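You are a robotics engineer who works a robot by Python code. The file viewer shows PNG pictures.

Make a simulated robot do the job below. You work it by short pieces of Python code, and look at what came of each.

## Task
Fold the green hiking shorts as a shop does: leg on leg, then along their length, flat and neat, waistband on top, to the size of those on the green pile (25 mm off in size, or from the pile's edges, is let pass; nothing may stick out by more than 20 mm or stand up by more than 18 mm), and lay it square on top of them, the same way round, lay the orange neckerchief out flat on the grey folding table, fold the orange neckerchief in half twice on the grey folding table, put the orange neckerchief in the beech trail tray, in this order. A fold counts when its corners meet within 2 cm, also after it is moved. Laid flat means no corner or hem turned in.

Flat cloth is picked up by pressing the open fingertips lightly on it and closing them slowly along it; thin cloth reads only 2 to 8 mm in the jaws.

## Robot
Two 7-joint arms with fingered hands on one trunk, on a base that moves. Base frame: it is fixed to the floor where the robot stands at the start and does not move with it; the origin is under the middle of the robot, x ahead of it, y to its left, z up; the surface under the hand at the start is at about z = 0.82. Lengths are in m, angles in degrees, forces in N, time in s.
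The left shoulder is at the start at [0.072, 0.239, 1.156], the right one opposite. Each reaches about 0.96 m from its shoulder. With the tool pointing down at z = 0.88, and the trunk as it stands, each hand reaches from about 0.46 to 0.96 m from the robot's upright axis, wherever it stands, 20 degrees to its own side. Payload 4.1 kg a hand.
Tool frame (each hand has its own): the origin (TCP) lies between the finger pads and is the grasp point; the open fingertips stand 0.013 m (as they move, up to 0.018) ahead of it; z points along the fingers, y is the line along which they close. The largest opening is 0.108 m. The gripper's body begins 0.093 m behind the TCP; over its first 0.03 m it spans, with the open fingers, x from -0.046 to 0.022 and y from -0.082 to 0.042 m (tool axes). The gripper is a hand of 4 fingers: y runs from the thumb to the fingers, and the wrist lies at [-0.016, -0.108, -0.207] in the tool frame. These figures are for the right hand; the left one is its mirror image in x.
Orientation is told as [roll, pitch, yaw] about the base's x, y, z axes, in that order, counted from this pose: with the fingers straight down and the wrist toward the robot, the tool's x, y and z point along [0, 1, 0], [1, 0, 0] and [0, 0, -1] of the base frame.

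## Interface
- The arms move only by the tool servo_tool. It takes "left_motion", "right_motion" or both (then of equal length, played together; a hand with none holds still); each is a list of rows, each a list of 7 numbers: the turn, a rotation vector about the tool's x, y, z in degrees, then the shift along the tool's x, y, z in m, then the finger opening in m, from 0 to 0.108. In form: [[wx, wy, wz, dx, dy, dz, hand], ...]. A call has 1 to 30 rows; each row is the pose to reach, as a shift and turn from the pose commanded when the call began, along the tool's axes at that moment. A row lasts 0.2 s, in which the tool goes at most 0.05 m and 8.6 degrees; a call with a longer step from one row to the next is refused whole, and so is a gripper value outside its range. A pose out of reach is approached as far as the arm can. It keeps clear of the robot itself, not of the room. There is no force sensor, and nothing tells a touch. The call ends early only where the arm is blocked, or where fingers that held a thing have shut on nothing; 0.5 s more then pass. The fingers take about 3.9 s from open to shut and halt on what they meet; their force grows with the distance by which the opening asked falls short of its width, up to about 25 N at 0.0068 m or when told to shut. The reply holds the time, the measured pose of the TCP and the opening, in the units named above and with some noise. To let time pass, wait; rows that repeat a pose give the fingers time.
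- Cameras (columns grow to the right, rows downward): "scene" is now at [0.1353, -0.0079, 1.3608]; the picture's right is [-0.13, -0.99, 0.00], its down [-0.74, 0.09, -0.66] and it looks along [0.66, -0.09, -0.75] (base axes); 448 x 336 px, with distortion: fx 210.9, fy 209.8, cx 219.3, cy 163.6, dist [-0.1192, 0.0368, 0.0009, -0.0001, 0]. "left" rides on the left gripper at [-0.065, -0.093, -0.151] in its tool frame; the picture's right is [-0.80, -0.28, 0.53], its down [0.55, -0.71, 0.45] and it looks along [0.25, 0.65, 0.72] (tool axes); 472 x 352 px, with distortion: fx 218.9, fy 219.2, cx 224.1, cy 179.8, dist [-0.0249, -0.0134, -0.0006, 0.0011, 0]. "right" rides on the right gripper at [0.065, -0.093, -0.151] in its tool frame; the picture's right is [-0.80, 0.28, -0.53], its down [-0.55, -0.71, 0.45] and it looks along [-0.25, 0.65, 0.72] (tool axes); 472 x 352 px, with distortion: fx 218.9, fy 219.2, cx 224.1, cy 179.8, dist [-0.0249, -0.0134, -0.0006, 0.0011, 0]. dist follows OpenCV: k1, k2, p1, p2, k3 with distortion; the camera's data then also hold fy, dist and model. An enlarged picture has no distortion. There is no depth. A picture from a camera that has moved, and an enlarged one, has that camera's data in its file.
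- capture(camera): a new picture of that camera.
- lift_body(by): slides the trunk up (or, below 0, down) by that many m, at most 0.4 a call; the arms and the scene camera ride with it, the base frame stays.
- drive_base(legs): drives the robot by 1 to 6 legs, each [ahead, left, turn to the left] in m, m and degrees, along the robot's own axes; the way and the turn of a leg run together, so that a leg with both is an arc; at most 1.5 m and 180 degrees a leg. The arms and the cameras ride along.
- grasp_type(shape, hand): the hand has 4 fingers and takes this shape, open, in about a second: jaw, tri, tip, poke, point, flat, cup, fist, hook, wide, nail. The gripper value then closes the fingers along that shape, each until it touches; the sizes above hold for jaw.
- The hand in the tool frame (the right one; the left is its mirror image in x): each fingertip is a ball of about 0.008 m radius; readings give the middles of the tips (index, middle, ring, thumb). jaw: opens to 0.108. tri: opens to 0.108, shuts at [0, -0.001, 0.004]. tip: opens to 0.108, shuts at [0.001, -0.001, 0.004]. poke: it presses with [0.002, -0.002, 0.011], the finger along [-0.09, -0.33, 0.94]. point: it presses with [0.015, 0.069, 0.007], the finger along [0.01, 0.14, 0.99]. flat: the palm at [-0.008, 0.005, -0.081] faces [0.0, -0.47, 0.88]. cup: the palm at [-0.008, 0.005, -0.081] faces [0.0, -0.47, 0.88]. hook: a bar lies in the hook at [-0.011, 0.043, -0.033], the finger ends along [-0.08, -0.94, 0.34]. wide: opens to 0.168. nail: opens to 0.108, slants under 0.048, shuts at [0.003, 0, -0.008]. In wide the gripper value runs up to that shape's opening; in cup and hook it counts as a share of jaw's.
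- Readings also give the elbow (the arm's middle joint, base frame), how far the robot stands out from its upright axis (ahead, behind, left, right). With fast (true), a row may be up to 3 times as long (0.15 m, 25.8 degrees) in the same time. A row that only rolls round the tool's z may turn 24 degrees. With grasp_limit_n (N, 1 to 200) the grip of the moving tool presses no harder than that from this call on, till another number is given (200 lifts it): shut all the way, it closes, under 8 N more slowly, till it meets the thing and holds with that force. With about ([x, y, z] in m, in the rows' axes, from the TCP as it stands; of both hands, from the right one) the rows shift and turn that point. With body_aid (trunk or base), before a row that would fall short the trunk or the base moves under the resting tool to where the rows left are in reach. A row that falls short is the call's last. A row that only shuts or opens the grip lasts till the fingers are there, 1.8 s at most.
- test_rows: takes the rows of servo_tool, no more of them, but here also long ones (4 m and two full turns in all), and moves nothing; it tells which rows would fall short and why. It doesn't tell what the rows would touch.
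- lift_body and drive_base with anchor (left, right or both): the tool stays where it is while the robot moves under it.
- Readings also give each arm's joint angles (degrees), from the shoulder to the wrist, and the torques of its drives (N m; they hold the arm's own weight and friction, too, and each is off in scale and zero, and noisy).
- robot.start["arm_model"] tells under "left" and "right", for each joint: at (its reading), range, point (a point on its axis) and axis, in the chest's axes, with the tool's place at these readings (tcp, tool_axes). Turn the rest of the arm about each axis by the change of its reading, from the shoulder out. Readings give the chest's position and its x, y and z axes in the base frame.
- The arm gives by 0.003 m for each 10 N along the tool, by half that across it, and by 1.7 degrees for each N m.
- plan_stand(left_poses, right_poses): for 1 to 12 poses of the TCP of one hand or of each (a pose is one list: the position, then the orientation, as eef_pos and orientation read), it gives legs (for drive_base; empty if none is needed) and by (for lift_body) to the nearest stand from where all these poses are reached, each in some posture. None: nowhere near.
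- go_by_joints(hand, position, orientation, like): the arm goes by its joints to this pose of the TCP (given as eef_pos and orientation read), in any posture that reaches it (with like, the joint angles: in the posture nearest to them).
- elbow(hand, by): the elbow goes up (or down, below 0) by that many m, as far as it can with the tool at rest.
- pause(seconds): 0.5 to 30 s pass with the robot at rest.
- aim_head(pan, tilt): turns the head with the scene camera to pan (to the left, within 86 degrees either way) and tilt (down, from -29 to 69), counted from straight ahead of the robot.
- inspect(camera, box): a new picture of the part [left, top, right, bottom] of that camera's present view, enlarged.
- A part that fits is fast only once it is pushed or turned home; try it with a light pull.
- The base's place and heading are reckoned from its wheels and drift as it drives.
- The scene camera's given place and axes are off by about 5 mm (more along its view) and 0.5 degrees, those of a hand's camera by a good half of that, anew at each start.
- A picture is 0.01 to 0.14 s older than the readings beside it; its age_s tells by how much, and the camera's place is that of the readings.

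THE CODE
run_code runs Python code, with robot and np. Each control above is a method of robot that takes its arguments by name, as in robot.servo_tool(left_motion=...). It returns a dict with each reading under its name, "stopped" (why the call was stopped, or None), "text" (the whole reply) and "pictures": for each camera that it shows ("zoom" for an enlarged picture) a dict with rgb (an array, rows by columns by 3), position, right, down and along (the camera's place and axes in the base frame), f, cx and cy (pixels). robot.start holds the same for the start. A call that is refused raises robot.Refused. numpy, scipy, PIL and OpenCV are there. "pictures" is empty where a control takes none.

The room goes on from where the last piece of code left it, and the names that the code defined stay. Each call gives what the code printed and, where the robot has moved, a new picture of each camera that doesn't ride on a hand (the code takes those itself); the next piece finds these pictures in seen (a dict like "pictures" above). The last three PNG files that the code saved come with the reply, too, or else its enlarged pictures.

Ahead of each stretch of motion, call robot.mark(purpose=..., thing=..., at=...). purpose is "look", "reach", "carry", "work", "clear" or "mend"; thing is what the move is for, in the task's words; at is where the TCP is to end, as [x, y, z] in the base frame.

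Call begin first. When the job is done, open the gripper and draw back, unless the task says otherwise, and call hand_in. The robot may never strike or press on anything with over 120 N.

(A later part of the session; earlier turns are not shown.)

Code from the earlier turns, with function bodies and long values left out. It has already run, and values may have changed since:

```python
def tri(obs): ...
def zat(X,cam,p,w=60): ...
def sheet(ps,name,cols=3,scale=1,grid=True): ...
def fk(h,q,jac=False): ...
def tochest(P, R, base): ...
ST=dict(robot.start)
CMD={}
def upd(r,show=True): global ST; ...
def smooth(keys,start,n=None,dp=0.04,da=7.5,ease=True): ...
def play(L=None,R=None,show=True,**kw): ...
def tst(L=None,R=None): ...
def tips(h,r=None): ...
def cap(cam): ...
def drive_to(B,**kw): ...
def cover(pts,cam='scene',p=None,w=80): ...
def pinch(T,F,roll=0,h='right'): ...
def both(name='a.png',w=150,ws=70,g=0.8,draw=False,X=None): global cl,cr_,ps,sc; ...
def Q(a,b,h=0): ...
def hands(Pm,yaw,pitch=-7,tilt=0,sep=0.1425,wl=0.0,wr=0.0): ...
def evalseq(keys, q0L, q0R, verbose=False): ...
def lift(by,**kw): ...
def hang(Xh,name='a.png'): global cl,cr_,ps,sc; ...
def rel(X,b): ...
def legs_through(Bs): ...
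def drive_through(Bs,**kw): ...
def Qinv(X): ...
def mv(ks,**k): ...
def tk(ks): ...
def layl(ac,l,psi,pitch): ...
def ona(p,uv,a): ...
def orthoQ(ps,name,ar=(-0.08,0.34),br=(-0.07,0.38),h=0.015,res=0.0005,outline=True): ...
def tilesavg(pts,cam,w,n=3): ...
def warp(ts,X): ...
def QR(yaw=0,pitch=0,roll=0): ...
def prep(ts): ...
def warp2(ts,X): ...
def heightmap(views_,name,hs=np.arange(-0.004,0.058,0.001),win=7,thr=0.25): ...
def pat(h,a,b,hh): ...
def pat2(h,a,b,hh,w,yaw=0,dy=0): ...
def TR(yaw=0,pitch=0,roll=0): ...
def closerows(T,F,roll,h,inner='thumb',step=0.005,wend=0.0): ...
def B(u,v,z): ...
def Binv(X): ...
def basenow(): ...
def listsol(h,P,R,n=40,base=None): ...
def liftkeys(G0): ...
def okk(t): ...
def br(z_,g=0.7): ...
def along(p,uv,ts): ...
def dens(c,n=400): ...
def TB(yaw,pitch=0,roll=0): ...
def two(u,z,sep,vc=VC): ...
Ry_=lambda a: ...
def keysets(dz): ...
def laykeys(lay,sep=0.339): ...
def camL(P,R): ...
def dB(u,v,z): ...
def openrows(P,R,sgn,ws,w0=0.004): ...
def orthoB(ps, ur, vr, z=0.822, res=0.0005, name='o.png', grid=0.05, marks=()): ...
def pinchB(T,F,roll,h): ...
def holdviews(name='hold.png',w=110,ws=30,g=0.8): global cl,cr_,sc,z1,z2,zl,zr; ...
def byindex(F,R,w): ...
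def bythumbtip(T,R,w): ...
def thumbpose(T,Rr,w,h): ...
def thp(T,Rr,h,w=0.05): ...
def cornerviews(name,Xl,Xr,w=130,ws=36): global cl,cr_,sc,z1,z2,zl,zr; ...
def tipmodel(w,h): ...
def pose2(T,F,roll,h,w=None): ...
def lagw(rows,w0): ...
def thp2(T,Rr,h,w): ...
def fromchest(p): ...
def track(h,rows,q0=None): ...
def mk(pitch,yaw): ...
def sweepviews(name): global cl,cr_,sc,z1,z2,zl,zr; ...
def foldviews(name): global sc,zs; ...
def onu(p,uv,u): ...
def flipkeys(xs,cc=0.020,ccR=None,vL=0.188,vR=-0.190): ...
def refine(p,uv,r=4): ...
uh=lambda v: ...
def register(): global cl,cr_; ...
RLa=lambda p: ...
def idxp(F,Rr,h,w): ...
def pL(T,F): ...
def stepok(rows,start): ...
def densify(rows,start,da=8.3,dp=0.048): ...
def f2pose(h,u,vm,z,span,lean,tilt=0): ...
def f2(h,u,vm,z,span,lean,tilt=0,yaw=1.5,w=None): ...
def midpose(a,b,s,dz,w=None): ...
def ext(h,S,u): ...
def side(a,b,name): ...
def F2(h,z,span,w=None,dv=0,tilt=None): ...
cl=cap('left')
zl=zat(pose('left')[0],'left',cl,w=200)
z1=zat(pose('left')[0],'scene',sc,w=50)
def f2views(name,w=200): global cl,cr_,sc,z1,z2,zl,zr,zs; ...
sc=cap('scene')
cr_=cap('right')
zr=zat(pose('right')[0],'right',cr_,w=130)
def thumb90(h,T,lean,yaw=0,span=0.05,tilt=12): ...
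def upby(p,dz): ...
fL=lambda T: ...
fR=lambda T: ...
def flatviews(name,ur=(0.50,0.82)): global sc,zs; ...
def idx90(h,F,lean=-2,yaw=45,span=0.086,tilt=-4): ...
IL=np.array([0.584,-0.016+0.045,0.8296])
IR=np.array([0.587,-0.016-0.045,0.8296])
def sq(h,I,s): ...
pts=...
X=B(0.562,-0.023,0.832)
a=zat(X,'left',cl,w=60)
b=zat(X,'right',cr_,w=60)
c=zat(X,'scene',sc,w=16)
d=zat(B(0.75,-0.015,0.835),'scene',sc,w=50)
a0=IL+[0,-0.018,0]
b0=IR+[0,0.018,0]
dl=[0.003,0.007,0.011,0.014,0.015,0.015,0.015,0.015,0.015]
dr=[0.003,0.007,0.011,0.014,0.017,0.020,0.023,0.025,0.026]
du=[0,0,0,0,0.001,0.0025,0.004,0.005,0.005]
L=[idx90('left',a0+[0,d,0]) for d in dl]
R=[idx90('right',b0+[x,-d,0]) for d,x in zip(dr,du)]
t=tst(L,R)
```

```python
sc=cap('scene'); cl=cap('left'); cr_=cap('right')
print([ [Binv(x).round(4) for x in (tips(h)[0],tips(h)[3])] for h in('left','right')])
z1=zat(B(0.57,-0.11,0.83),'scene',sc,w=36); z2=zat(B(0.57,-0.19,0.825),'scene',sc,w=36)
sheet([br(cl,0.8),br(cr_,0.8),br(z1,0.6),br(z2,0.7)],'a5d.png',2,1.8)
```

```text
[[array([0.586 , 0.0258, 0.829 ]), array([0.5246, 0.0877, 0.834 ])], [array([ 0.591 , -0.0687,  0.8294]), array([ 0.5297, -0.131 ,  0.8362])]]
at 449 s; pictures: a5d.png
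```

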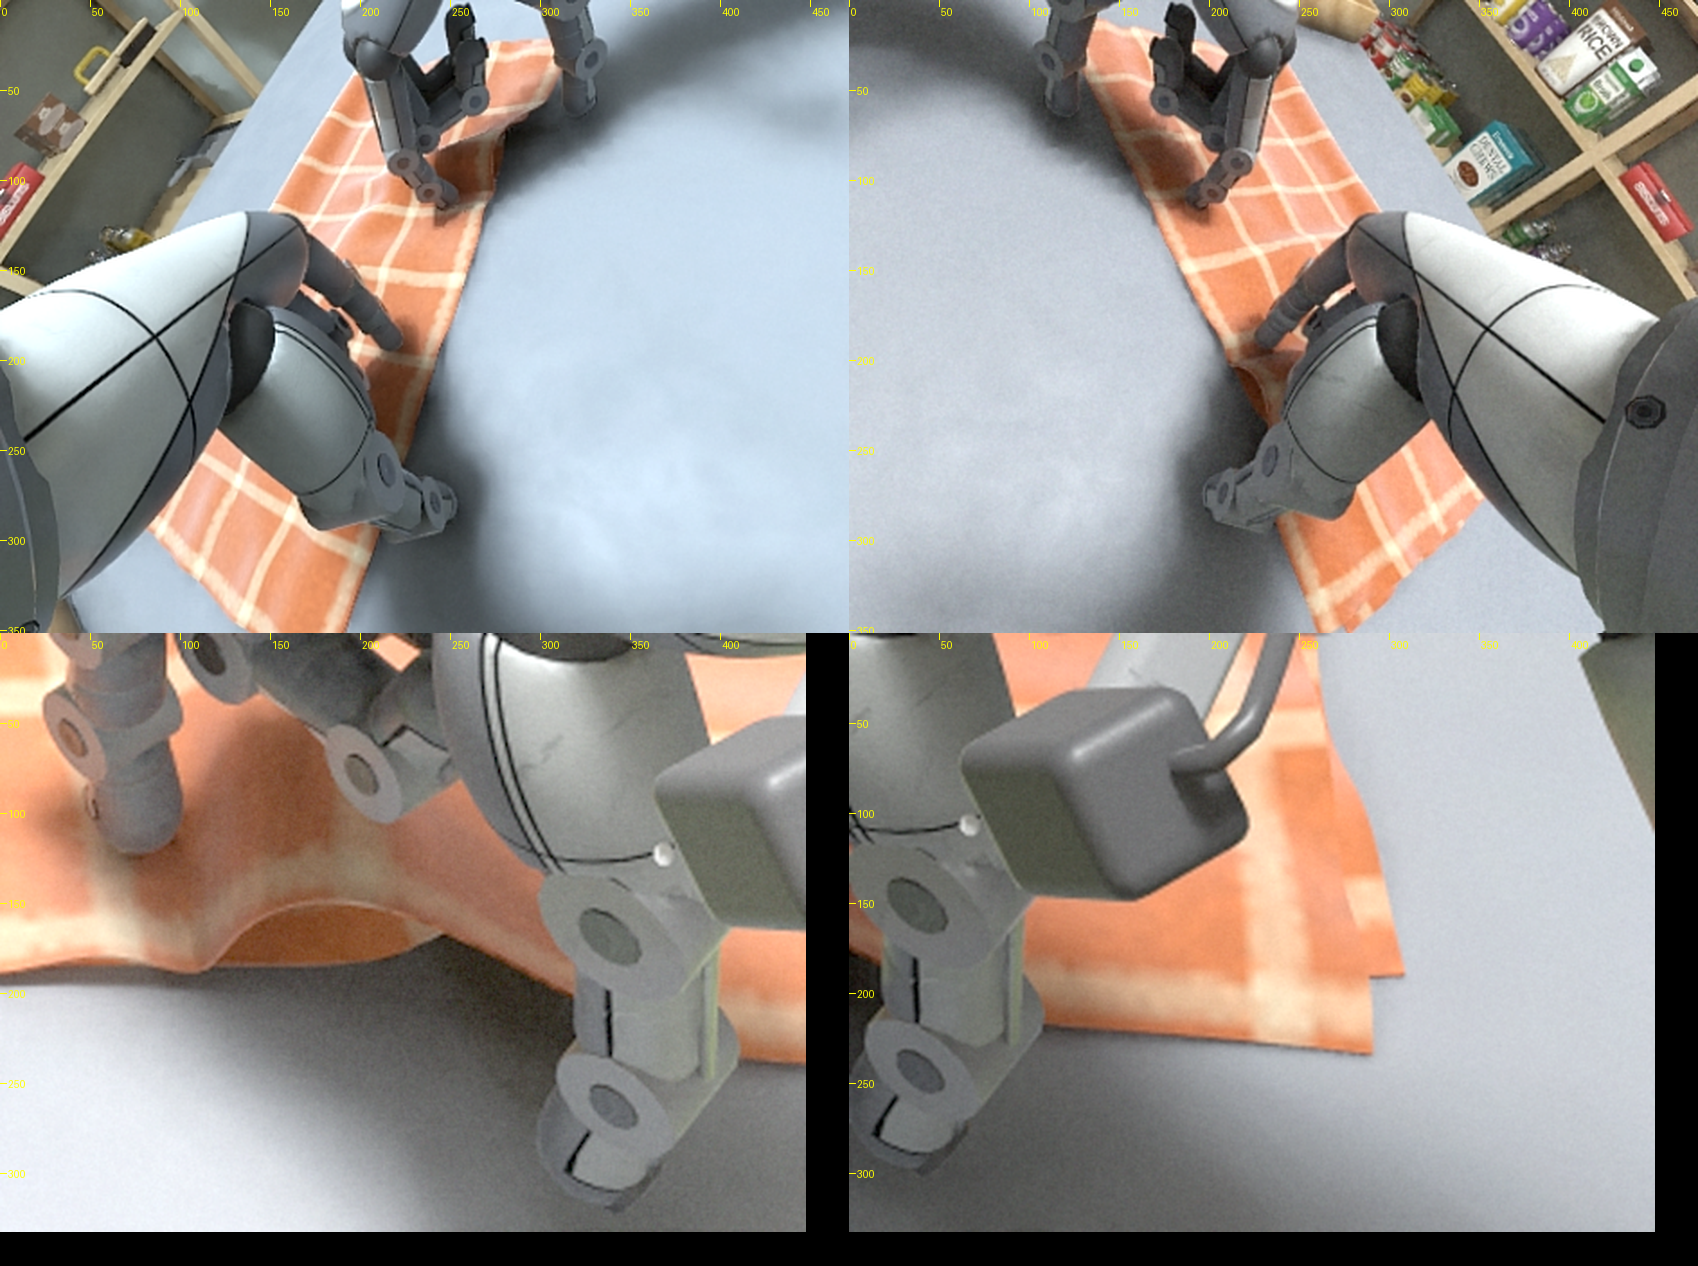

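```python
gR=lambda F: idx90('right',F,yaw=8,tilt=-4)
CR=np.array([0.585,-0.178,0.8296])
p1=gR(CR+[0,0,0.010])
R=smooth([upby(CMD['right'],0.016),midpose(CMD['right'],p1,0.5,0.027),p1],CMD['right'],n=9)
R+=[gR(CR+[0,0,0.004]),gR(CR+[0,0,0.001]),gR(CR),gR(CR)]
R+=[gR(CR+[a,-b,0]) for a,b in ((0.0005,0.002),(0.001,0.0045),(0.0025,0.007),(0.004,0.0095),(0.006,0.012),(0.0075,0.0145))]
t=tst(None,R); print(t)
tr=track('right',R); print(tr[-1][0].round(0),min(x[1] for x in tr).round(3))
if okk(t):
    robot.mark(purpose='mend',thing='orange neckerchief',at=[float(x) for x in R[-1][0]])
    play(None,R)
    CR2=CR+[0.0075,-0.0145,0]
    print([ [Binv(x).round(4) for x in (tips(h)[0],tips(h)[3])] for h in('left','right')])
    flatviews('a6.png')
    cr_=cap('right'); cl=cap('left')
    z1=zat(B(0.57,-0.11,0.83),'scene',sc,w=36); z2=zat(B(0.57,-0.20,0.825),'scene',sc,w=30); zr=zat(B(0.57,-0.18,0.825),'right',cr_,w=180)
    sheet([br(cl,0.8),br(zr,0.8),br(z1,0.6),br(z2,0.7)],'a6d.png',2,1.8)
```

```text
every row is in reach
[ 112.   50. -161.  106.   45.   27.   39.] 0.975
t 453.1 stopped None base [0.0597, 0.3012, -11.3] chest [0.062, 0.3021, 1.1599]
  left [0.6133, 0.246, 0.8352] [-1.8, 3.3, -53.2] w 0.0719 q [51.4, 46.1, -65.1, 124.1, 43.1, -67.6, 45.8]
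  right [0.5853, -0.0431, 0.8359] [2.1, 3.3, 67.4] w 0.0716 q [96.2, 63.4, -134.8, 95.9, -8.7, 27.6, 82.3]
  err right [-0.0014 -0.0001 -0.0003] [ 0.2  0.2 -0. ]
["right joints allow a turn about the tool's z of: [200.0, -360.0]"]
[[array([0.5863, 0.0244, 0.8286]), array([0.5248, 0.0874, 0.8339])], [array([ 0.5908, -0.1926,  0.8296]), array([ 0.5793, -0.2793,  0.836 ])]]
at 453 s; pictures: scene, oa6.png, a6d.png
```

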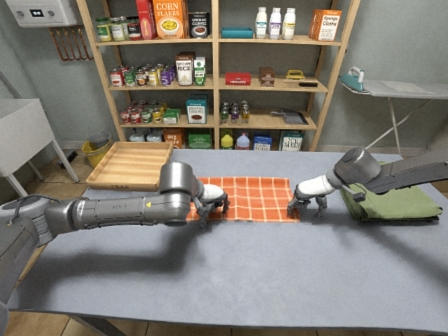

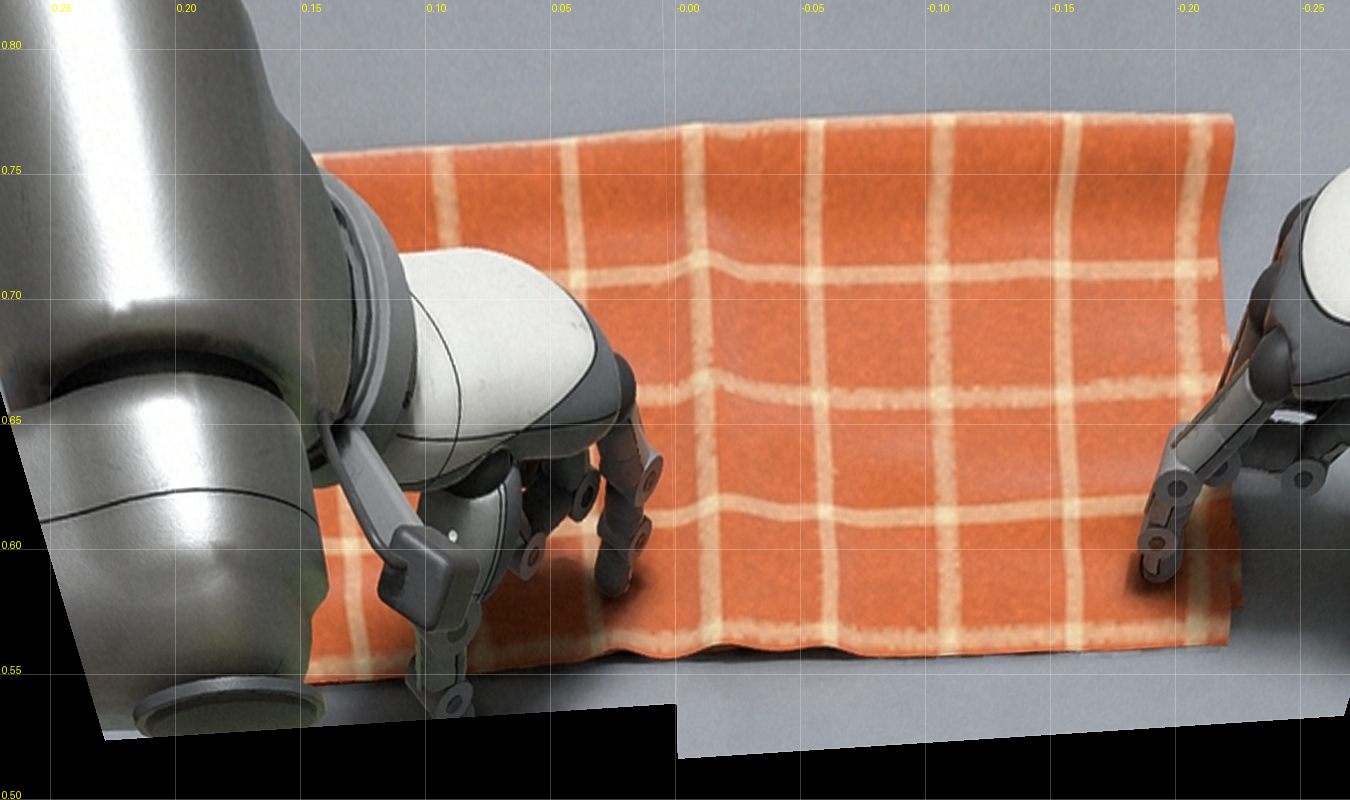

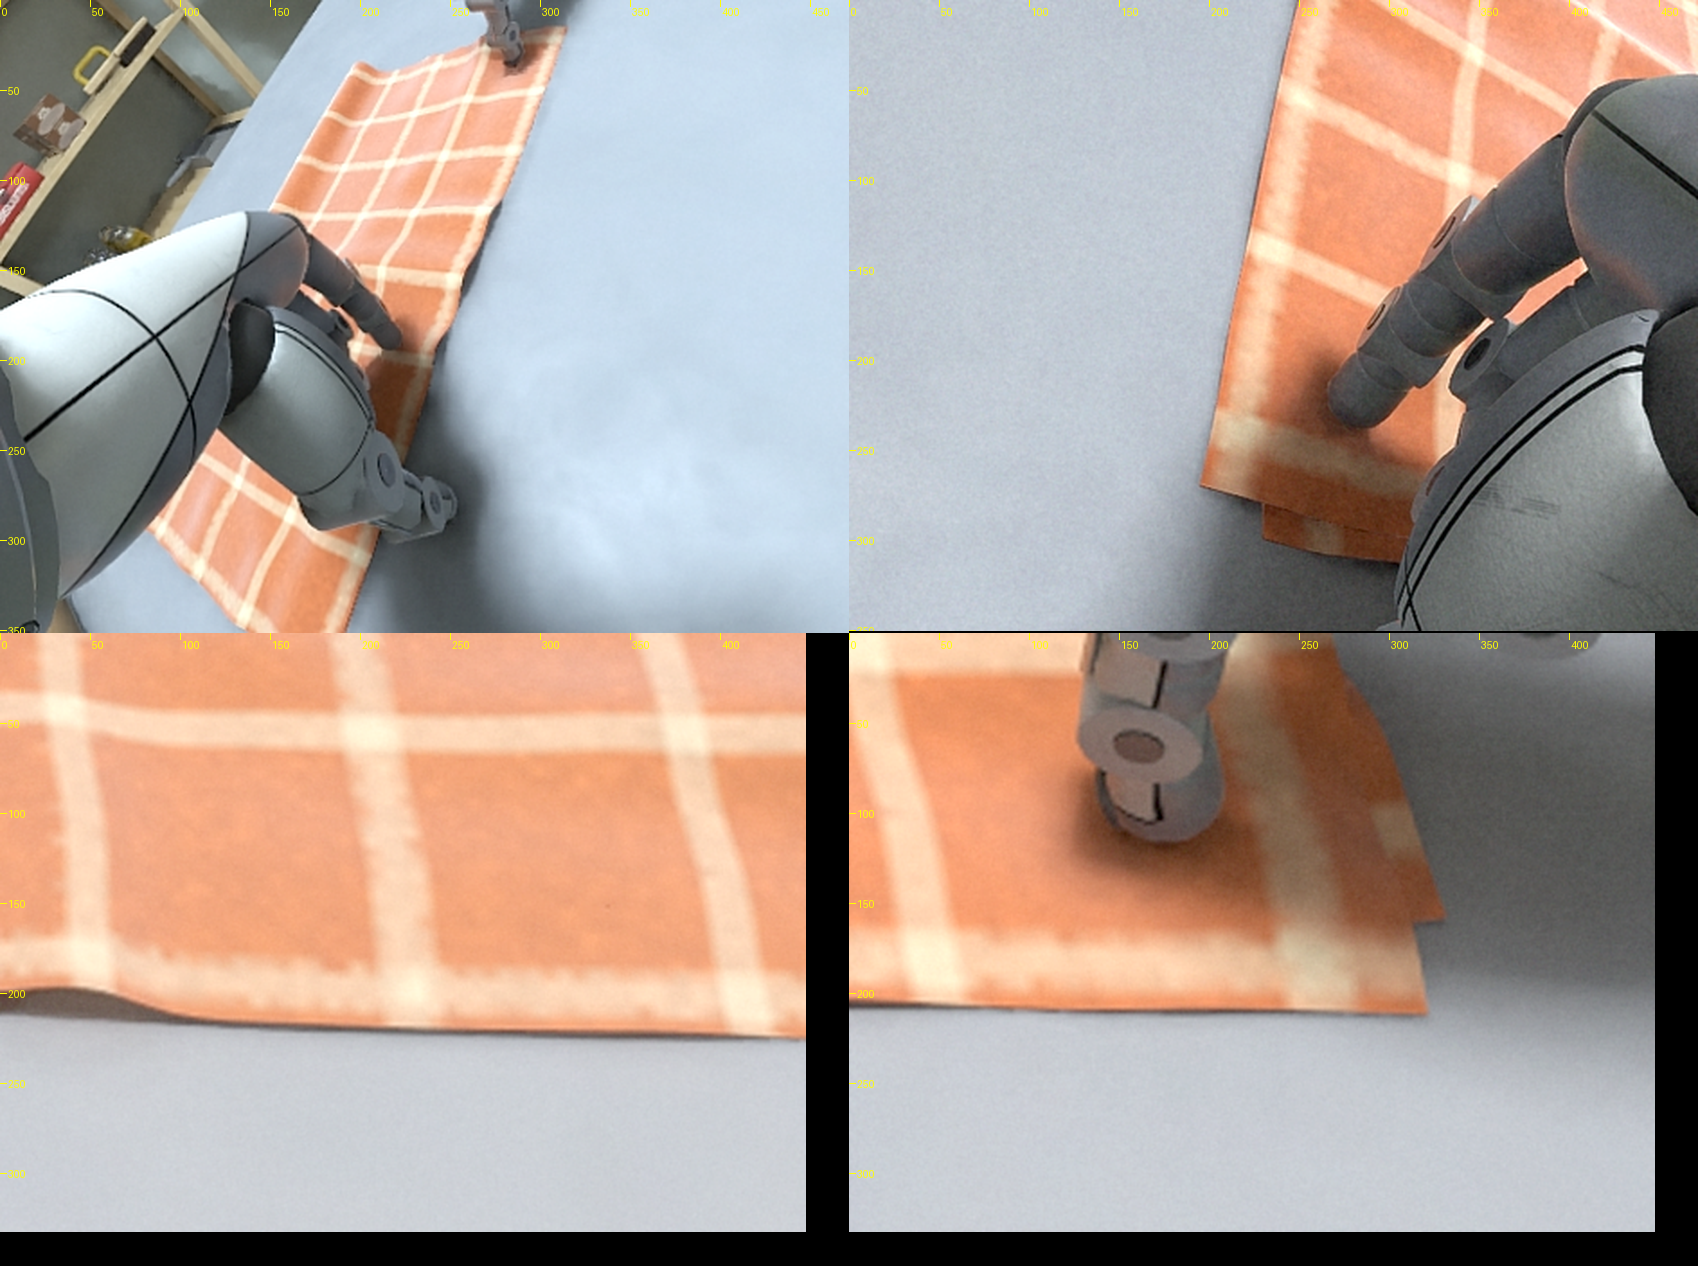

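```python
R=[gR(CR2+[-0.15*b,b,0]) for b in (0.002,0.005,0.008,0.011,0.014,0.017,0.019)]
t=tst(None,R); print(t)
if okk(t):
    robot.mark(purpose='work',thing='orange neckerchief',at=[float(x) for x in R[-1][0]])
    play(None,R)
    CR3=CR2+[-0.15*0.019,0.019,0]
    flatviews('a7.png')
    cr_=cap('right'); cl=cap('left')
    X=B(0.565,-0.145,0.83)
    z1=zat(X,'scene',sc,w=36); zl=zat(X,'left',cl,w=80); zr=zat(X,'right',cr_,w=120)
    sheet([br(zl,0.8),br(zr,0.8),br(z1,0.6)],'a7d.png',2,1.8)
```

```text
every row is in reach
t 455.0 stopped None base [0.0597, 0.3012, -11.3] chest [0.0618, 0.3021, 1.1591]
  left [0.6131, 0.246, 0.8352] [-1.8, 3.3, -53.2] w 0.0719 q [51.5, 46.1, -65.0, 124.2, 43.1, -67.7, 45.8]
  right [0.5872, -0.0245, 0.8364] [2.0, 3.2, 67.3] w 0.0756 q [94.2, 63.1, -130.2, 95.8, -15.4, 27.1, 89.4]
  err right [-0.0005 -0.0006  0.0002] [ 0.3  0.1 -0.1]
["right joints allow a turn about the tool's z of: [200.0, -360.0]"]
at 455 s; pictures: scene, oa7.png, a7d.png
```

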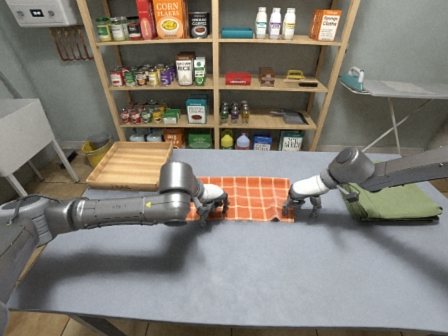

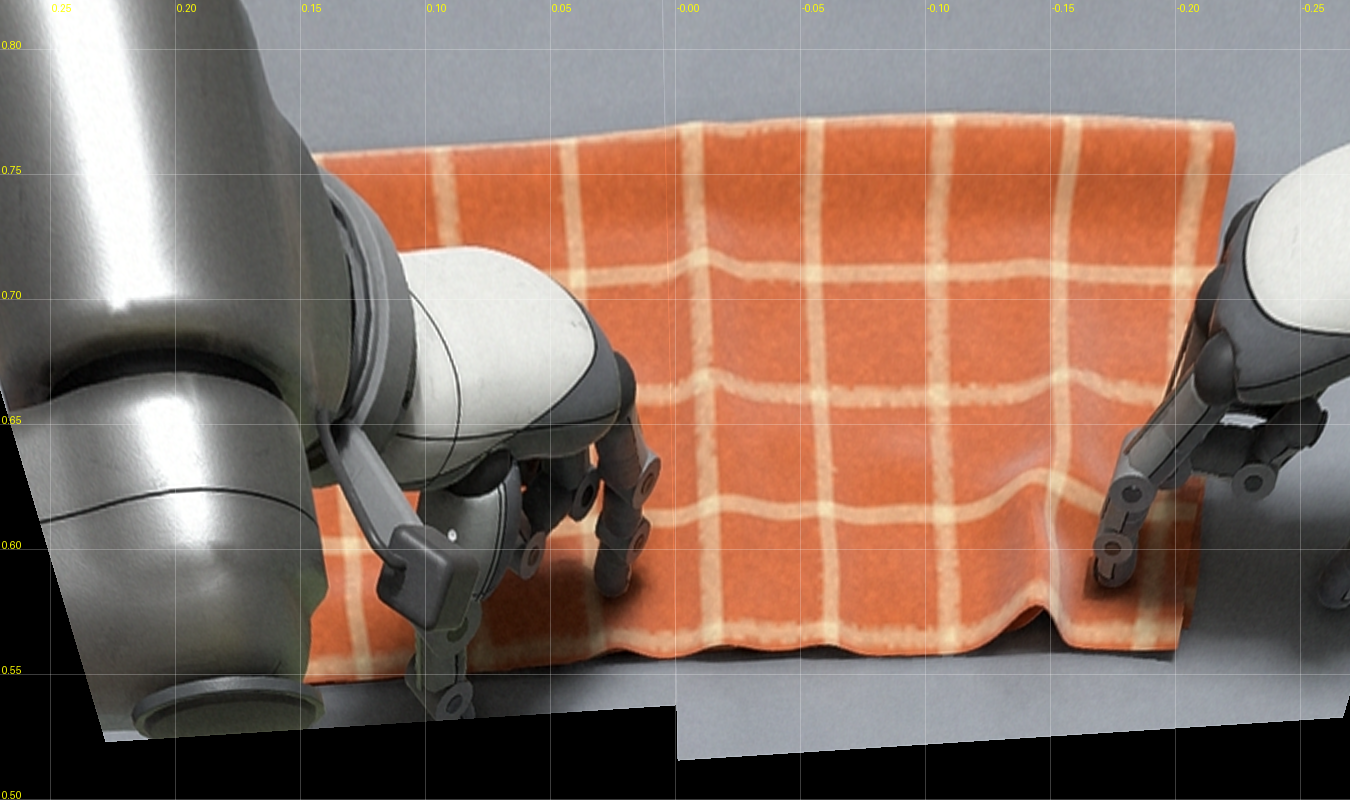

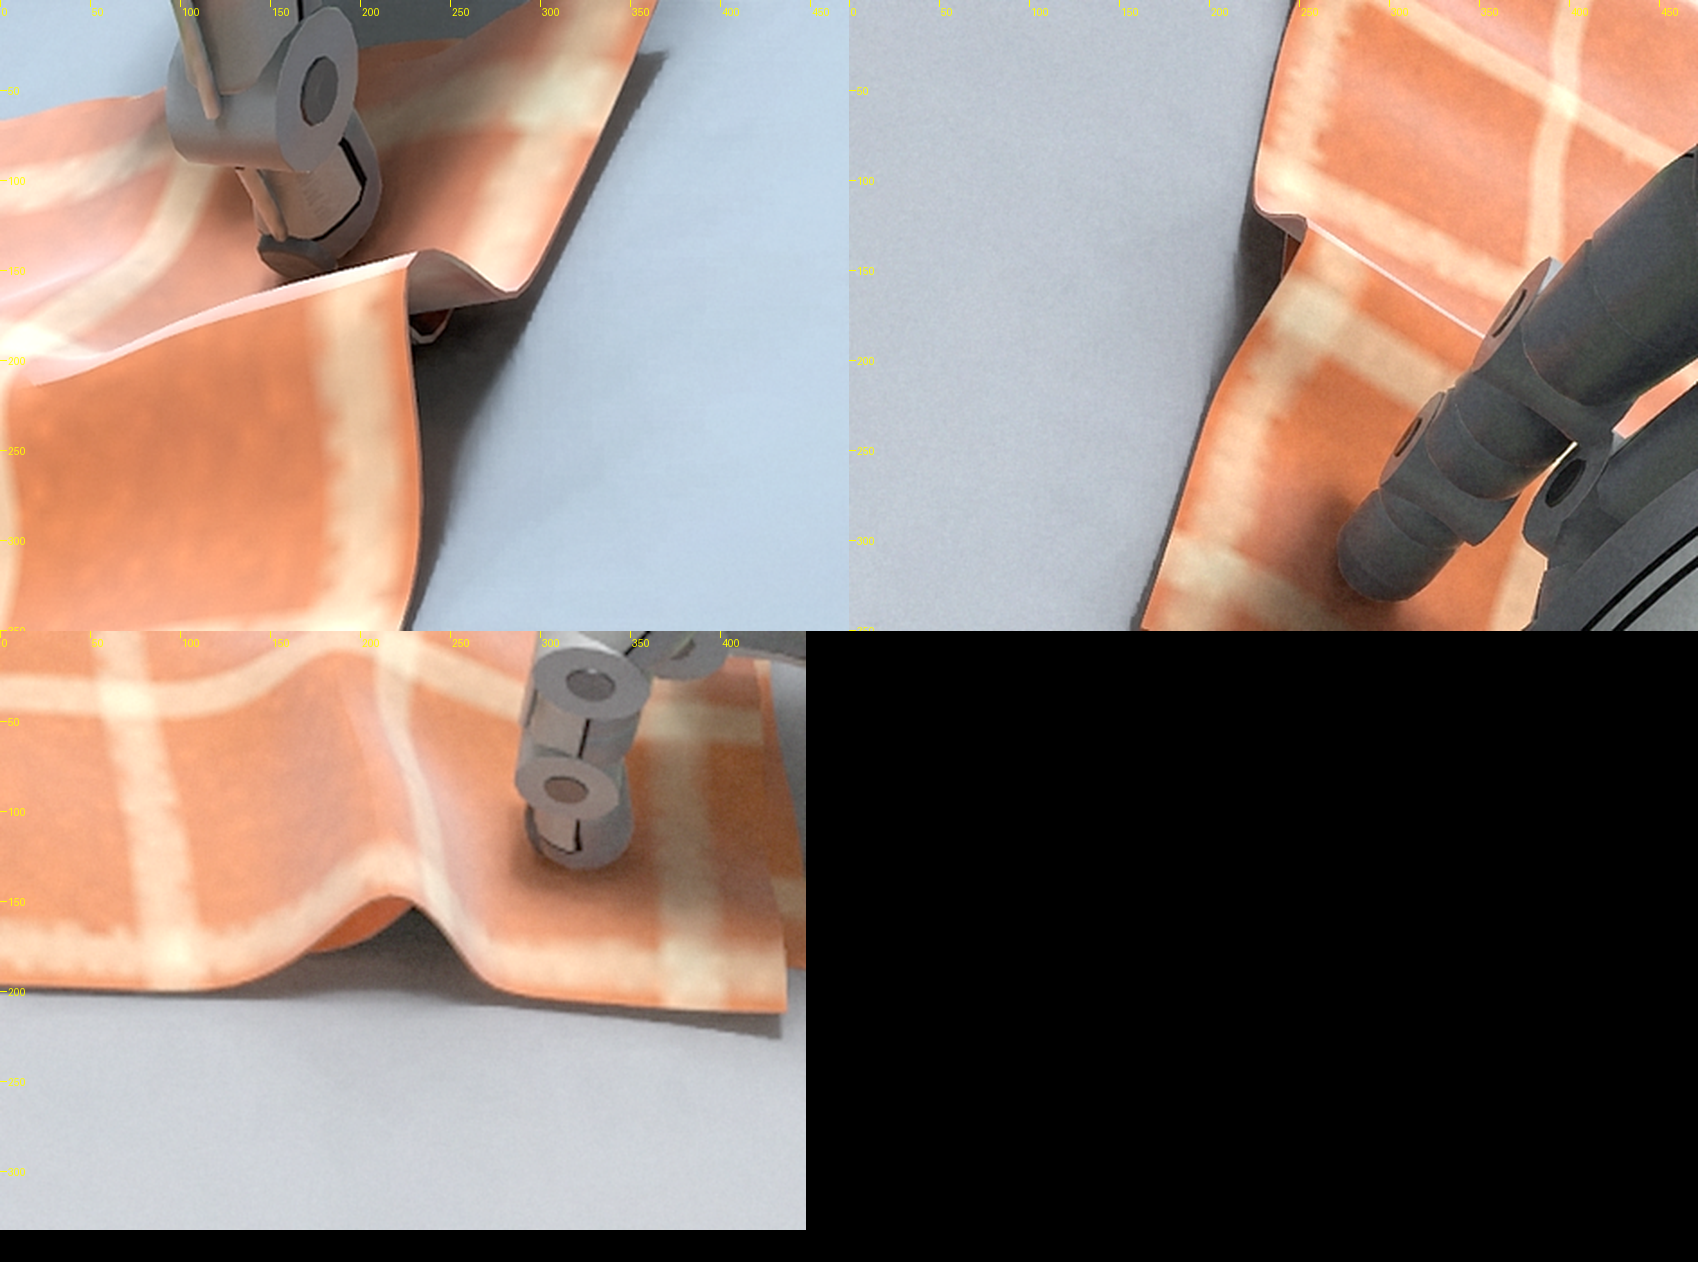

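```python
def und(h,T,el=31,az=22,roll=18,w=0.06):
    d=np.array([np.cos(np.radians(el))*np.cos(np.radians(az)),np.cos(np.radians(el))*np.sin(np.radians(az)),np.sin(np.radians(el))])*(w+0.0145)
    T=np.array(T,float); return pose2(T,T+d,roll,h)
for el,az,roll in ((31,22,18),(31,10,25),(28,10,25),(31,0,30),(35,10,25)):
    p=und('left',(0.535,-0.143,0.831),el,az,roll)
    L=smooth([upby(CMD['left'],0.015),upby(midpose(CMD['left'],p,0.5,0.03),0.0),upby(p,0.012),p],CMD['left'])
    L2=L+[und('left',(0.595,-0.143,0.8295),el,az,roll),und('left',(0.585,-0.02,0.832),el,az,roll)]
    tr=track('left',densify(L2,CMD['left']))
    cam=p[0]+p[1]@np.array([-0.065,-0.093,-0.151])
    print(el,az,roll,len(L),tst(L2,None)[:200],tr[len(L)-1][0].round(0),tr[-1][0].round(0),min(x[1] for x in tr).round(3),'cam',Binv(cam).round(3),'elbow',Binv(tr[len(L)-1][2]).round(2))
print([ (j['range']) for j in robot.start['arm_model']['left']['joints']] if 'joints' in robot.start['arm_model']['left'] else robot.start['arm_model']['left'].keys())
```

```text
31 22 18 13 every row is in reach [  45.    2.  -78.   97.  -28. -106.  107.] [ 42.  20. -73. 108. -25. -98. 105.] 0.895 cam [ 0.42  -0.212  0.947] elbow [0.35 0.19 0.88]
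31 10 25 11 every row is in reach [ 38.   9. -71. 106. -30. -86.  98.] [ 34.  25. -66. 112. -27. -75. 100.] 0.886 cam [ 0.404 -0.167  0.948] elbow [0.32 0.24 0.86]
28 10 25 11 every row is in reach [ 38.   9. -72. 104. -29. -86. 101.] [ 35.  26. -65. 113. -23. -76. 100.] 0.892 cam [ 0.41  -0.165  0.955] elbow [0.32 0.24 0.86]
31 0 30 10 every row is in reach [ 34.  14. -65. 112. -20. -69.  85.] [ 28.  27. -58. 112. -22. -54.  93.] 0.875 cam [ 0.402 -0.129  0.948] elbow [0.31 0.28 0.85]
35 10 25 12 every row is in reach [ 35.   8. -73. 102. -38. -83. 101.] [ 33.  25. -66. 111. -33. -73. 101.] 0.876 cam [ 0.396 -0.168  0.939] elbow [0.31 0.24 0.85]
dict_keys(['at', 'range', 'point', 'axis', 'slides', 'tcp', 'tool_axes'])
at 455 s; pictures: scene
```

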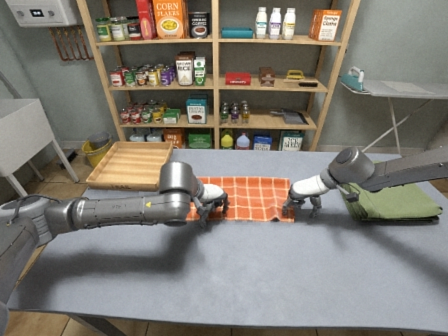

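```python
print(robot.start['arm_model']['left']['range'])
print({k:v for k,v in ST.items() if 'elbow' in k or 'joint a' in k})
print([Binv(ST[k]).round(3) for k in ST if 'elbow' in k])
tr=track('left',[CMD['left']]); print(Binv(tr[0][2]))
```

```text
[[-66.0, 170.0], [-23.0, 147.0], [-147.0, 147.0], [2.0, 144.0], [-164.0, 164.0], [-115.0, 115.0], [-172.0, 172.0]]
{'left_joint angles': [51.5, 46.1, -65.0, 124.2, 43.1, -67.7, 45.8], 'left_elbow': [0.508, 0.673, 1.017], 'right_joint angles': [94.2, 63.1, -130.2, 95.8, -15.4, 27.1, 89.4], 'right_elbow': [0.331, -0.24, 1.258]}
[array([0.367, 0.452, 1.017]), array([ 0.372, -0.478,  1.258])]
[0.3701 0.4514 1.0154]
at 455 s; pictures: none, as the robot has not moved
```

```python
def swivel(h,P,Rr,q0,n=60,step=4):
    # walk the self-motion both ways from the posture nearest to q0
    q=track(h,[(P,Rr,0)],q0)[0][0]; Pc,Rc=tochest(P,Rr,basenow()); rng=np.array(robot.start['arm_model'][h]['range']); out=[]
    for sg in(1,-1):
        qq=q.copy(); prev=None
        for i in range(n):
            p,r_,pts,J=fk(h,qq,True); nv=np.linalg.svd(J)[2][-1]
            if prev is None: nv=nv*np.sign(nv[2])*sg
            elif nv@prev<0: nv=-nv
            prev=nv; qq=qq+nv*step
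            qq,lo,el=track(h,[(P,Rr,0)],qq)[0]
            if (qq<rng[:,0]).any() or (qq>rng[:,1]).any(): break
            out.append((sg*(i+1),qq.copy(),lo,Binv(el)))
    return sorted(out,key=lambda x:x[0])
for el,az,roll in ((31,8,26),(31,0,30)):
  for v in(-0.143,-0.02):
    p=und('left',(0.58,v,0.83),el,az,roll)
    L=densify([p],CMD['left']); q=track('left',L)[-1][0]
    print(el,az,roll,v)
    for k,qq,lo,e in swivel('left',p[0],p[1],q)[::5]:
        if e[2]>0.85: print('   ',k,qq.round(0),round(lo,3),e.round(2))
```

```text
31 8 26 -0.143
    -32 [  97.   12. -128.  107.   10.  -85.  171.] 0.881 [0.47 0.16 1.19]
    -27 [  88.   16. -118.  106.    3.  -87.  159.] 0.879 [0.47 0.21 1.14]
    -22 [  78.   18. -109.  104.   -4.  -87.  147.] 0.88 [0.46 0.24 1.08]
    -17 [ 67.  19. -98. 103. -10. -87. 135.] 0.883 [0.44 0.26 1.02]
    -12 [ 57.  17. -88. 101. -17. -84. 123.] 0.886 [0.41 0.27 0.96]
    -7 [ 48.  14. -78. 100. -24. -80. 112.] 0.887 [0.37 0.26 0.91]
    -2 [ 38.   9. -68.  99. -30. -76. 100.] 0.884 [0.33 0.25 0.86]
31 8 26 -0.02
    -34 [  92.   29. -132.  117.   -6.  -85.  170.] 0.88 [0.47 0.29 1.19]
    -29 [  83.   34. -121.  116.  -10.  -85.  158.] 0.879 [0.46 0.33 1.14]
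    -24 [  72.   36. -110.  116.  -14.  -84.  146.] 0.88 [0.44 0.36 1.08]
    -19 [ 62.  37. -98. 115. -18. -81. 134.] 0.883 [0.42 0.38 1.03]
    -14 [ 52.  35. -86. 114. -21. -78. 123.] 0.886 [0.38 0.39 0.97]
    -9 [ 42.  32. -75. 113. -25. -75. 111.] 0.887 [0.34 0.38 0.92]
    -4 [ 32.  26. -64. 113. -27. -71.  99.] 0.884 [0.3  0.36 0.87]
31 0 30 -0.143
    -33 [  94.   17. -128.  105.   -5.  -76.  171.] 0.874 [0.48 0.21 1.18]
    -28 [  84.   21. -118.  104.  -10.  -76.  159.] 0.873 [0.47 0.25 1.12]
    -23 [  74.   24. -107.  104.  -14.  -74.  146.] 0.874 [0.46 0.28 1.07]
    -18 [ 64.  24. -96. 103. -18. -72. 134.] 0.878 [0.43 0.3  1.01]
    -13 [ 54.  22. -85. 102. -22. -69. 122.] 0.881 [0.4  0.3  0.95]
    -8 [ 44.  18. -74. 101. -25. -65. 109.] 0.88 [0.36 0.29 0.9 ]
    -3 [ 35.  13. -64. 100. -27. -61.  96.] 0.876 [0.31 0.27 0.85]
31 0 30 -0.02
    -36 [  89.   35. -131.  114.  -20.  -74.  170.] 0.873 [0.46 0.33 1.18]
    -31 [  80.   39. -120.  113.  -23.  -71.  159.] 0.873 [0.45 0.37 1.13]
    -26 [  69.   41. -108.  113.  -24.  -68.  147.] 0.874 [0.43 0.4  1.08]
    -21 [ 59.  42. -95. 113. -25. -65. 136.] 0.877 [0.4  0.42 1.02]
    -16 [ 49.  40. -83. 113. -25. -62. 124.] 0.881 [0.36 0.42 0.97]
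    -11 [ 39.  36. -72. 113. -25. -59. 111.] 0.88 [0.33 0.41 0.92]
    -6 [ 30.  30. -62. 113. -24. -56.  98.] 0.876 [0.29 0.39 0.87]
at 455 s; pictures: none, as the robot has not moved
```

```python
EL,AZ,RO=31,8,26
p0=upby(CMD['left'],0.02)
pe=und('left',(0.530,-0.143,0.835),EL,AZ,RO)
for k,qq,lo,e in swivel('left',p0[0],p0[1],ST['left_joint angles'])[::4]:
    if 1.0<e[2]<1.3:
        L=smooth([midpose(p0,pe,0.5,0.02),upby(pe,0.012),pe],p0)
        tr=track('left',densify(L+[und('left',(0.595,-0.143,0.8295),EL,AZ,RO),und('left',(0.585,-0.02,0.832),EL,AZ,RO)],p0),qq)
        print(k,qq.round(0),e.round(3),'->',tr[len(L)-1][0].round(0),Binv(tr[len(L)-1][2]).round(2),tr[-1][0].round(0),Binv(tr[-1][2]).round(2))
```

```text
-29 [ 104.   48. -131.  122.   21.  -26.  102.] [0.427 0.38  1.294] -> [  76.   17. -109.  111.   -5.  -96.  146.] [0.46 0.23 1.07] [  76.   36. -113.  115.  -13.  -83.  149.] [0.45 0.36 1.1 ]
-25 [  99.   50. -124.  123.   29.  -30.   91.] [0.425 0.4   1.271] -> [  71.   18. -104.  110.   -8.  -96.  140.] [0.45 0.25 1.04] [  70.   37. -107.  115.  -15.  -82.  143.] [0.44 0.37 1.07]
-21 [  93.   52. -115.  124.   35.  -36.   82.] [0.422 0.42  1.242] -> [ 66.  18. -99. 110. -12. -95. 134.] [0.44 0.26 1.  ] [  65.   37. -100.  115.  -17.  -81.  137.] [0.42 0.38 1.04]
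-17 [  86.   54. -106.  125.   39.  -41.   74.] [0.416 0.437 1.208] -> [ 60.  17. -94. 109. -16. -93. 128.] [0.42 0.26 0.97] [ 59.  37. -94. 114. -19. -80. 131.] [0.41 0.39 1.01]
-13 [ 79.  54. -96. 126.  43. -47.  67.] [0.41  0.45  1.171] -> [ 55.  16. -89. 108. -20. -92. 121.] [0.4  0.27 0.94] [ 53.  36. -87. 114. -21. -78. 124.] [0.39 0.39 0.98]
-9 [ 71.  53. -86. 126.  45. -54.  60.] [0.401 0.458 1.129] -> [ 49.  15. -84. 107. -24. -89. 115.] [0.38 0.27 0.91] [ 47.  34. -80. 113. -23. -76. 117.] [0.36 0.39 0.94]
-5 [ 63.  51. -76. 126.  46. -61.  54.] [0.391 0.46  1.085] -> [ 43.  13. -78. 106. -28. -86. 108.] [0.35 0.26 0.88] [ 41.  31. -73. 113. -24. -74. 110.] [0.34 0.38 0.91]
-1 [ 55.  48. -66. 126.  46. -68.  48.] [0.379 0.455 1.039] -> [ 37.  10. -73. 105. -32. -83. 101.] [0.32 0.25 0.86] [ 35.  27. -66. 112. -26. -71. 102.] [0.31 0.37 0.88]
at 455 s; pictures: none, as the robot has not moved
```

```python
robot.mark(purpose='reach',thing='orange neckerchief',at=[float(x) for x in pe[0]])
play([upby(CMD['left'],0.008),upby(CMD['left'],0.02)],None,show=False)
r=robot.elbow(hand='left',by=0.23); upd(r); print(r['stopped'],Binv(ST['left_elbow']).round(3))
L=smooth([midpose(CMD['left'],pe,0.5,0.02),upby(pe,0.012),pe],CMD['left'])
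tr=track('left',L); print(len(L),[round(x[2][2],2) for x in tr],min(x[1] for x in tr))
t=tst(L,None); print(t)
if okk(t) and min(x[2][2] for x in tr)>0.97:
    play(L,None); print(Binv(ST['left_elbow']).round(3))
    print([ [Binv(x).round(4) for x in (tips(h)[0],tips(h)[3])] for h in('left','right')])
    sc=cap('scene'); cr_=cap('right'); cl=cap('left')
    X=B(0.565,-0.145,0.83)
    z1=zat(X,'scene',sc,w=50); zl=zat(X,'left',cl,w=100); zr=zat(X,'right',cr_,w=120)
    sheet([br(zl,0.6),br(zr,0.8),br(z1,0.6),br(cl,0.8)],'a8d.png',2,1.8)
```

```text
t 457.6 stopped None base [0.0597, 0.3012, -11.3] chest [0.0623, 0.3021, 1.1585]
  left [0.6128, 0.2463, 0.8548] [-1.8, 3.4, -53.2] w 0.0759 q [96.0, 51.5, -119.5, 123.8, 31.3, -33.1, 86.8]
  right [0.5869, -0.0243, 0.8355] [2.1, 3.2, 67.3] w 0.0703 q [94.2, 63.2, -130.2, 95.9, -15.4, 27.1, 89.4]
None [0.422 0.412 1.257]
11 [np.float64(1.24), np.float64(1.23), np.float64(1.21), np.float64(1.18), np.float64(1.15), np.float64(1.12), np.float64(1.09), np.float64(1.07), np.float64(1.05), np.float64(1.03), np.float64(1.02)] 0.8870256681753236
every row is in reach
t 461.0 stopped None base [0.0597, 0.3012, -11.3] chest [0.062, 0.3011, 1.159]
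  left [0.5831, 0.0559, 0.8568] [-27.6, -30.5, 0.1] w 0.0627 q [67.8, 17.8, -101.7, 109.5, -11.1, -95.1, 136.6]
  right [0.5865, -0.0249, 0.8359] [2.1, 3.2, 67.3] w 0.0726 q [94.3, 63.1, -130.3, 96.0, -15.5, 27.0, 89.5]
  err left [ 0.0018  0.0008 -0.0009] [ 0.2 -0.2 -0.1]
["left joints allow a turn about the tool's z of: [110.0, -60.0]"]
[0.441 0.255 1.021]
[[array([ 0.5957, -0.1333,  0.873 ]), array([ 0.5305, -0.1416,  0.8332])], [array([ 0.5886, -0.1749,  0.8293]), array([ 0.5768, -0.2612,  0.8359])]]
at 461 s; pictures: scene, a8d.png
```

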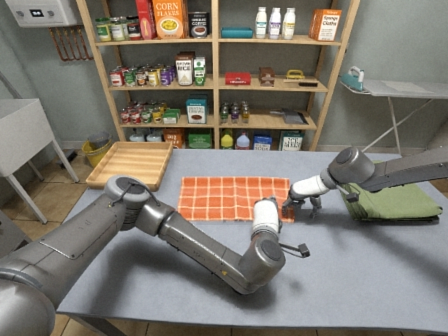

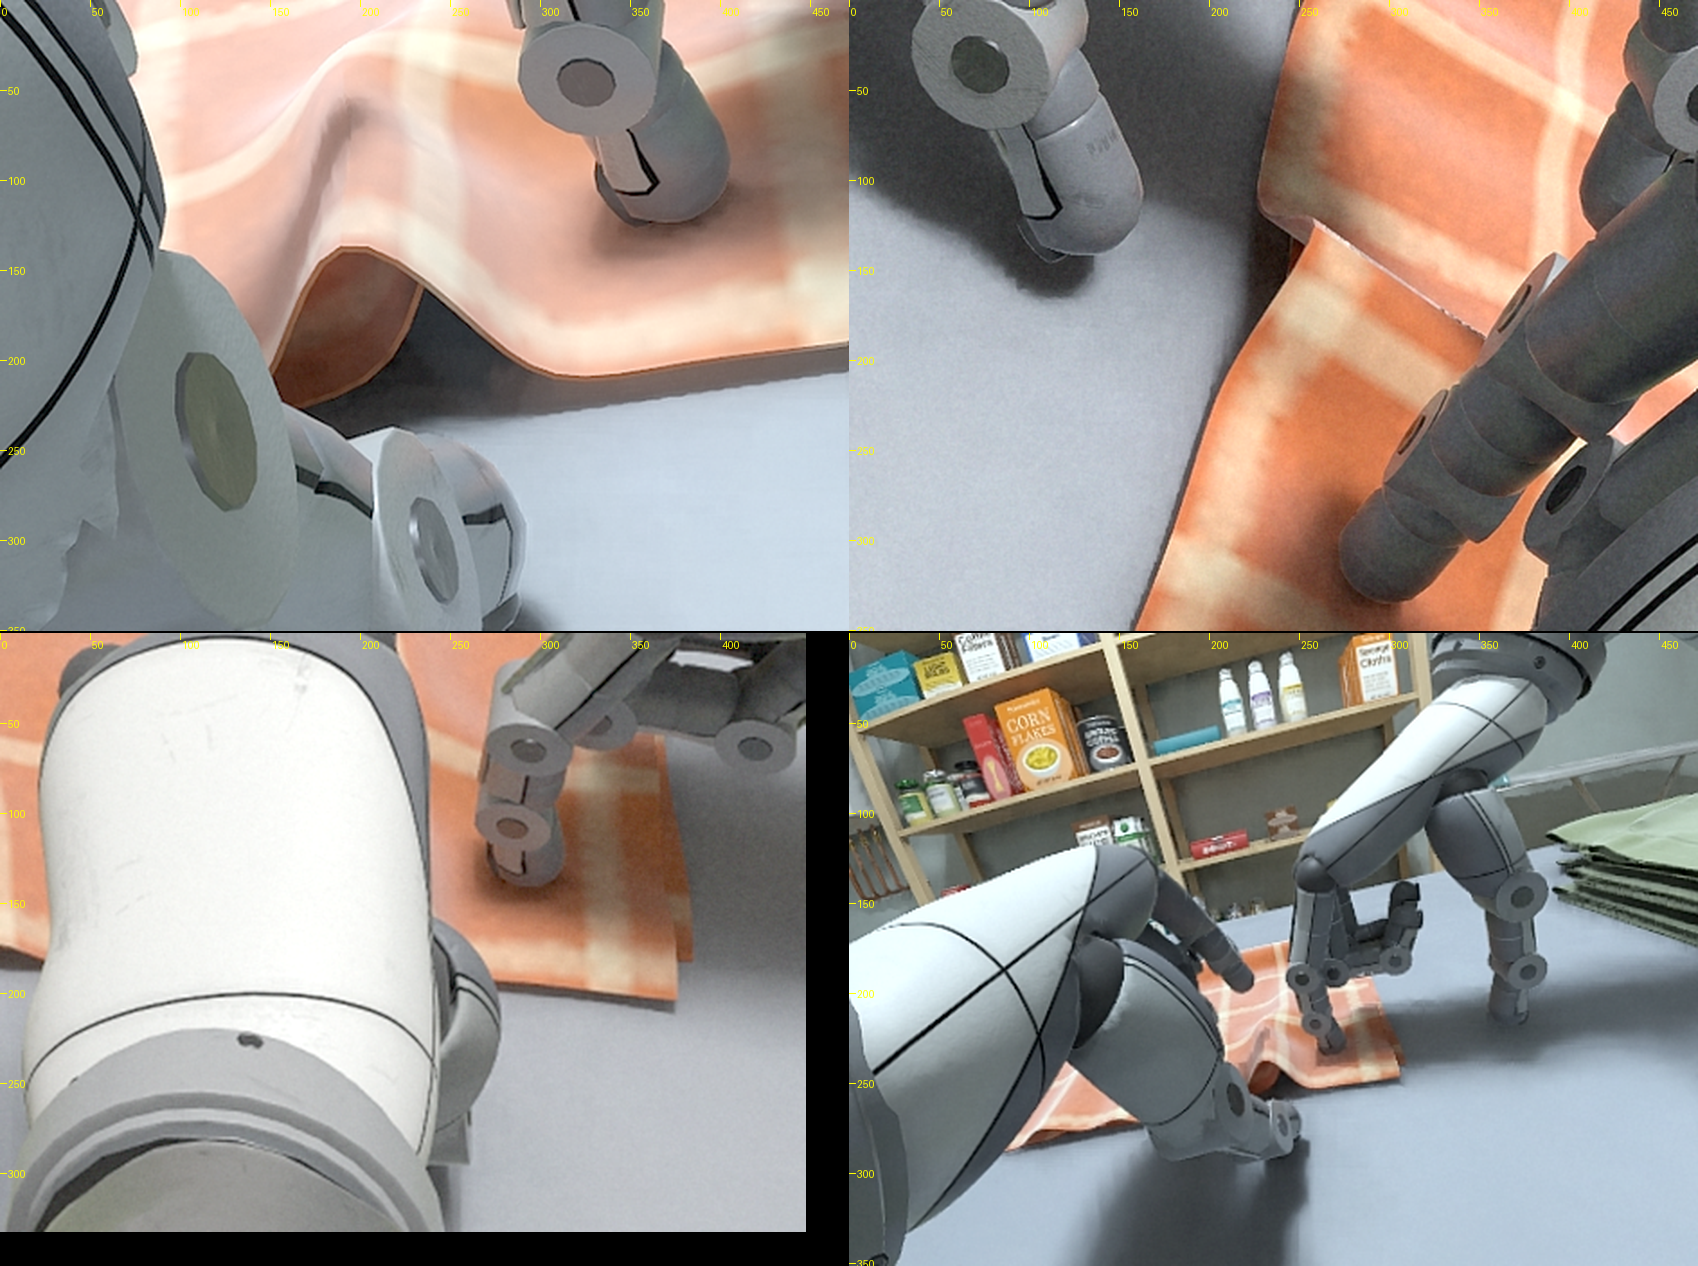

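```python
sc=cap('scene'); cr_=cap('right'); cl=cap('left')
X=B(0.565,-0.145,0.83)
zl=zat(X,'left',cl,w=100); zr=zat(X,'right',cr_,w=120)
print('knuckle',Binv(tri([(zl,np.array([240,305.])),(zr,np.array([73,36.]))])[0]).round(4))
Xa,e=tri([(zl,np.array([195,137.])),(zr,np.array([257,122.]))]); print('top apex',Binv(Xa).round(4),e)
for uv in ((160,224),(185,219),(210,201),(226,180),(235,160)):
    print(uv,[onu(zl,uv,u).round(4) for u in (0.565,0.570)])
for uv in ((152,206),(170,165),(195,137),(235,160),(270,188),(310,208)):
    print('top',uv,onu(zl,uv,Binv(Xa)[0]).round(4))
a=zat(B(0.567,-0.146,0.83),'left',cl,w=56); b=zat(B(0.565,-0.144,0.83),'right',cr_,w=56)
sheet([br(a,0.45),br(b,0.45)],'a8e.png',2,1.8)
```

```text
knuckle [ 0.5111 -0.1453  0.8494]
top apex [ 0.5604 -0.1389  0.8443] [array([-3.7, -3.8]), array([-2.9,  2.4])]
(160, 224) [array([ 0.565 , -0.1278,  0.8225]), array([ 0.57  , -0.1269,  0.8187])]
(185, 219) [array([ 0.565 , -0.1328,  0.8226]), array([ 0.57  , -0.1321,  0.8187])]
(210, 201) [array([ 0.565 , -0.1385,  0.8256]), array([ 0.57  , -0.1379,  0.8218])]
(226, 180) [array([ 0.565 , -0.1425,  0.8296]), array([ 0.57  , -0.142 ,  0.8259])]
(235, 160) [array([ 0.565 , -0.1451,  0.8336]), array([ 0.57  , -0.1447,  0.8301])]
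top (152, 206) [ 0.5604 -0.1282  0.8304]
top (170, 165) [ 0.5604 -0.1335  0.8385]
top (195, 137) [ 0.5604 -0.1393  0.8434]
top (235, 160) [ 0.5604 -0.1455  0.8369]
top (270, 188) [ 0.5604 -0.1506  0.8294]
top (310, 208) [ 0.5604 -0.157   0.8233]
at 461 s; pictures: a8e.png
```

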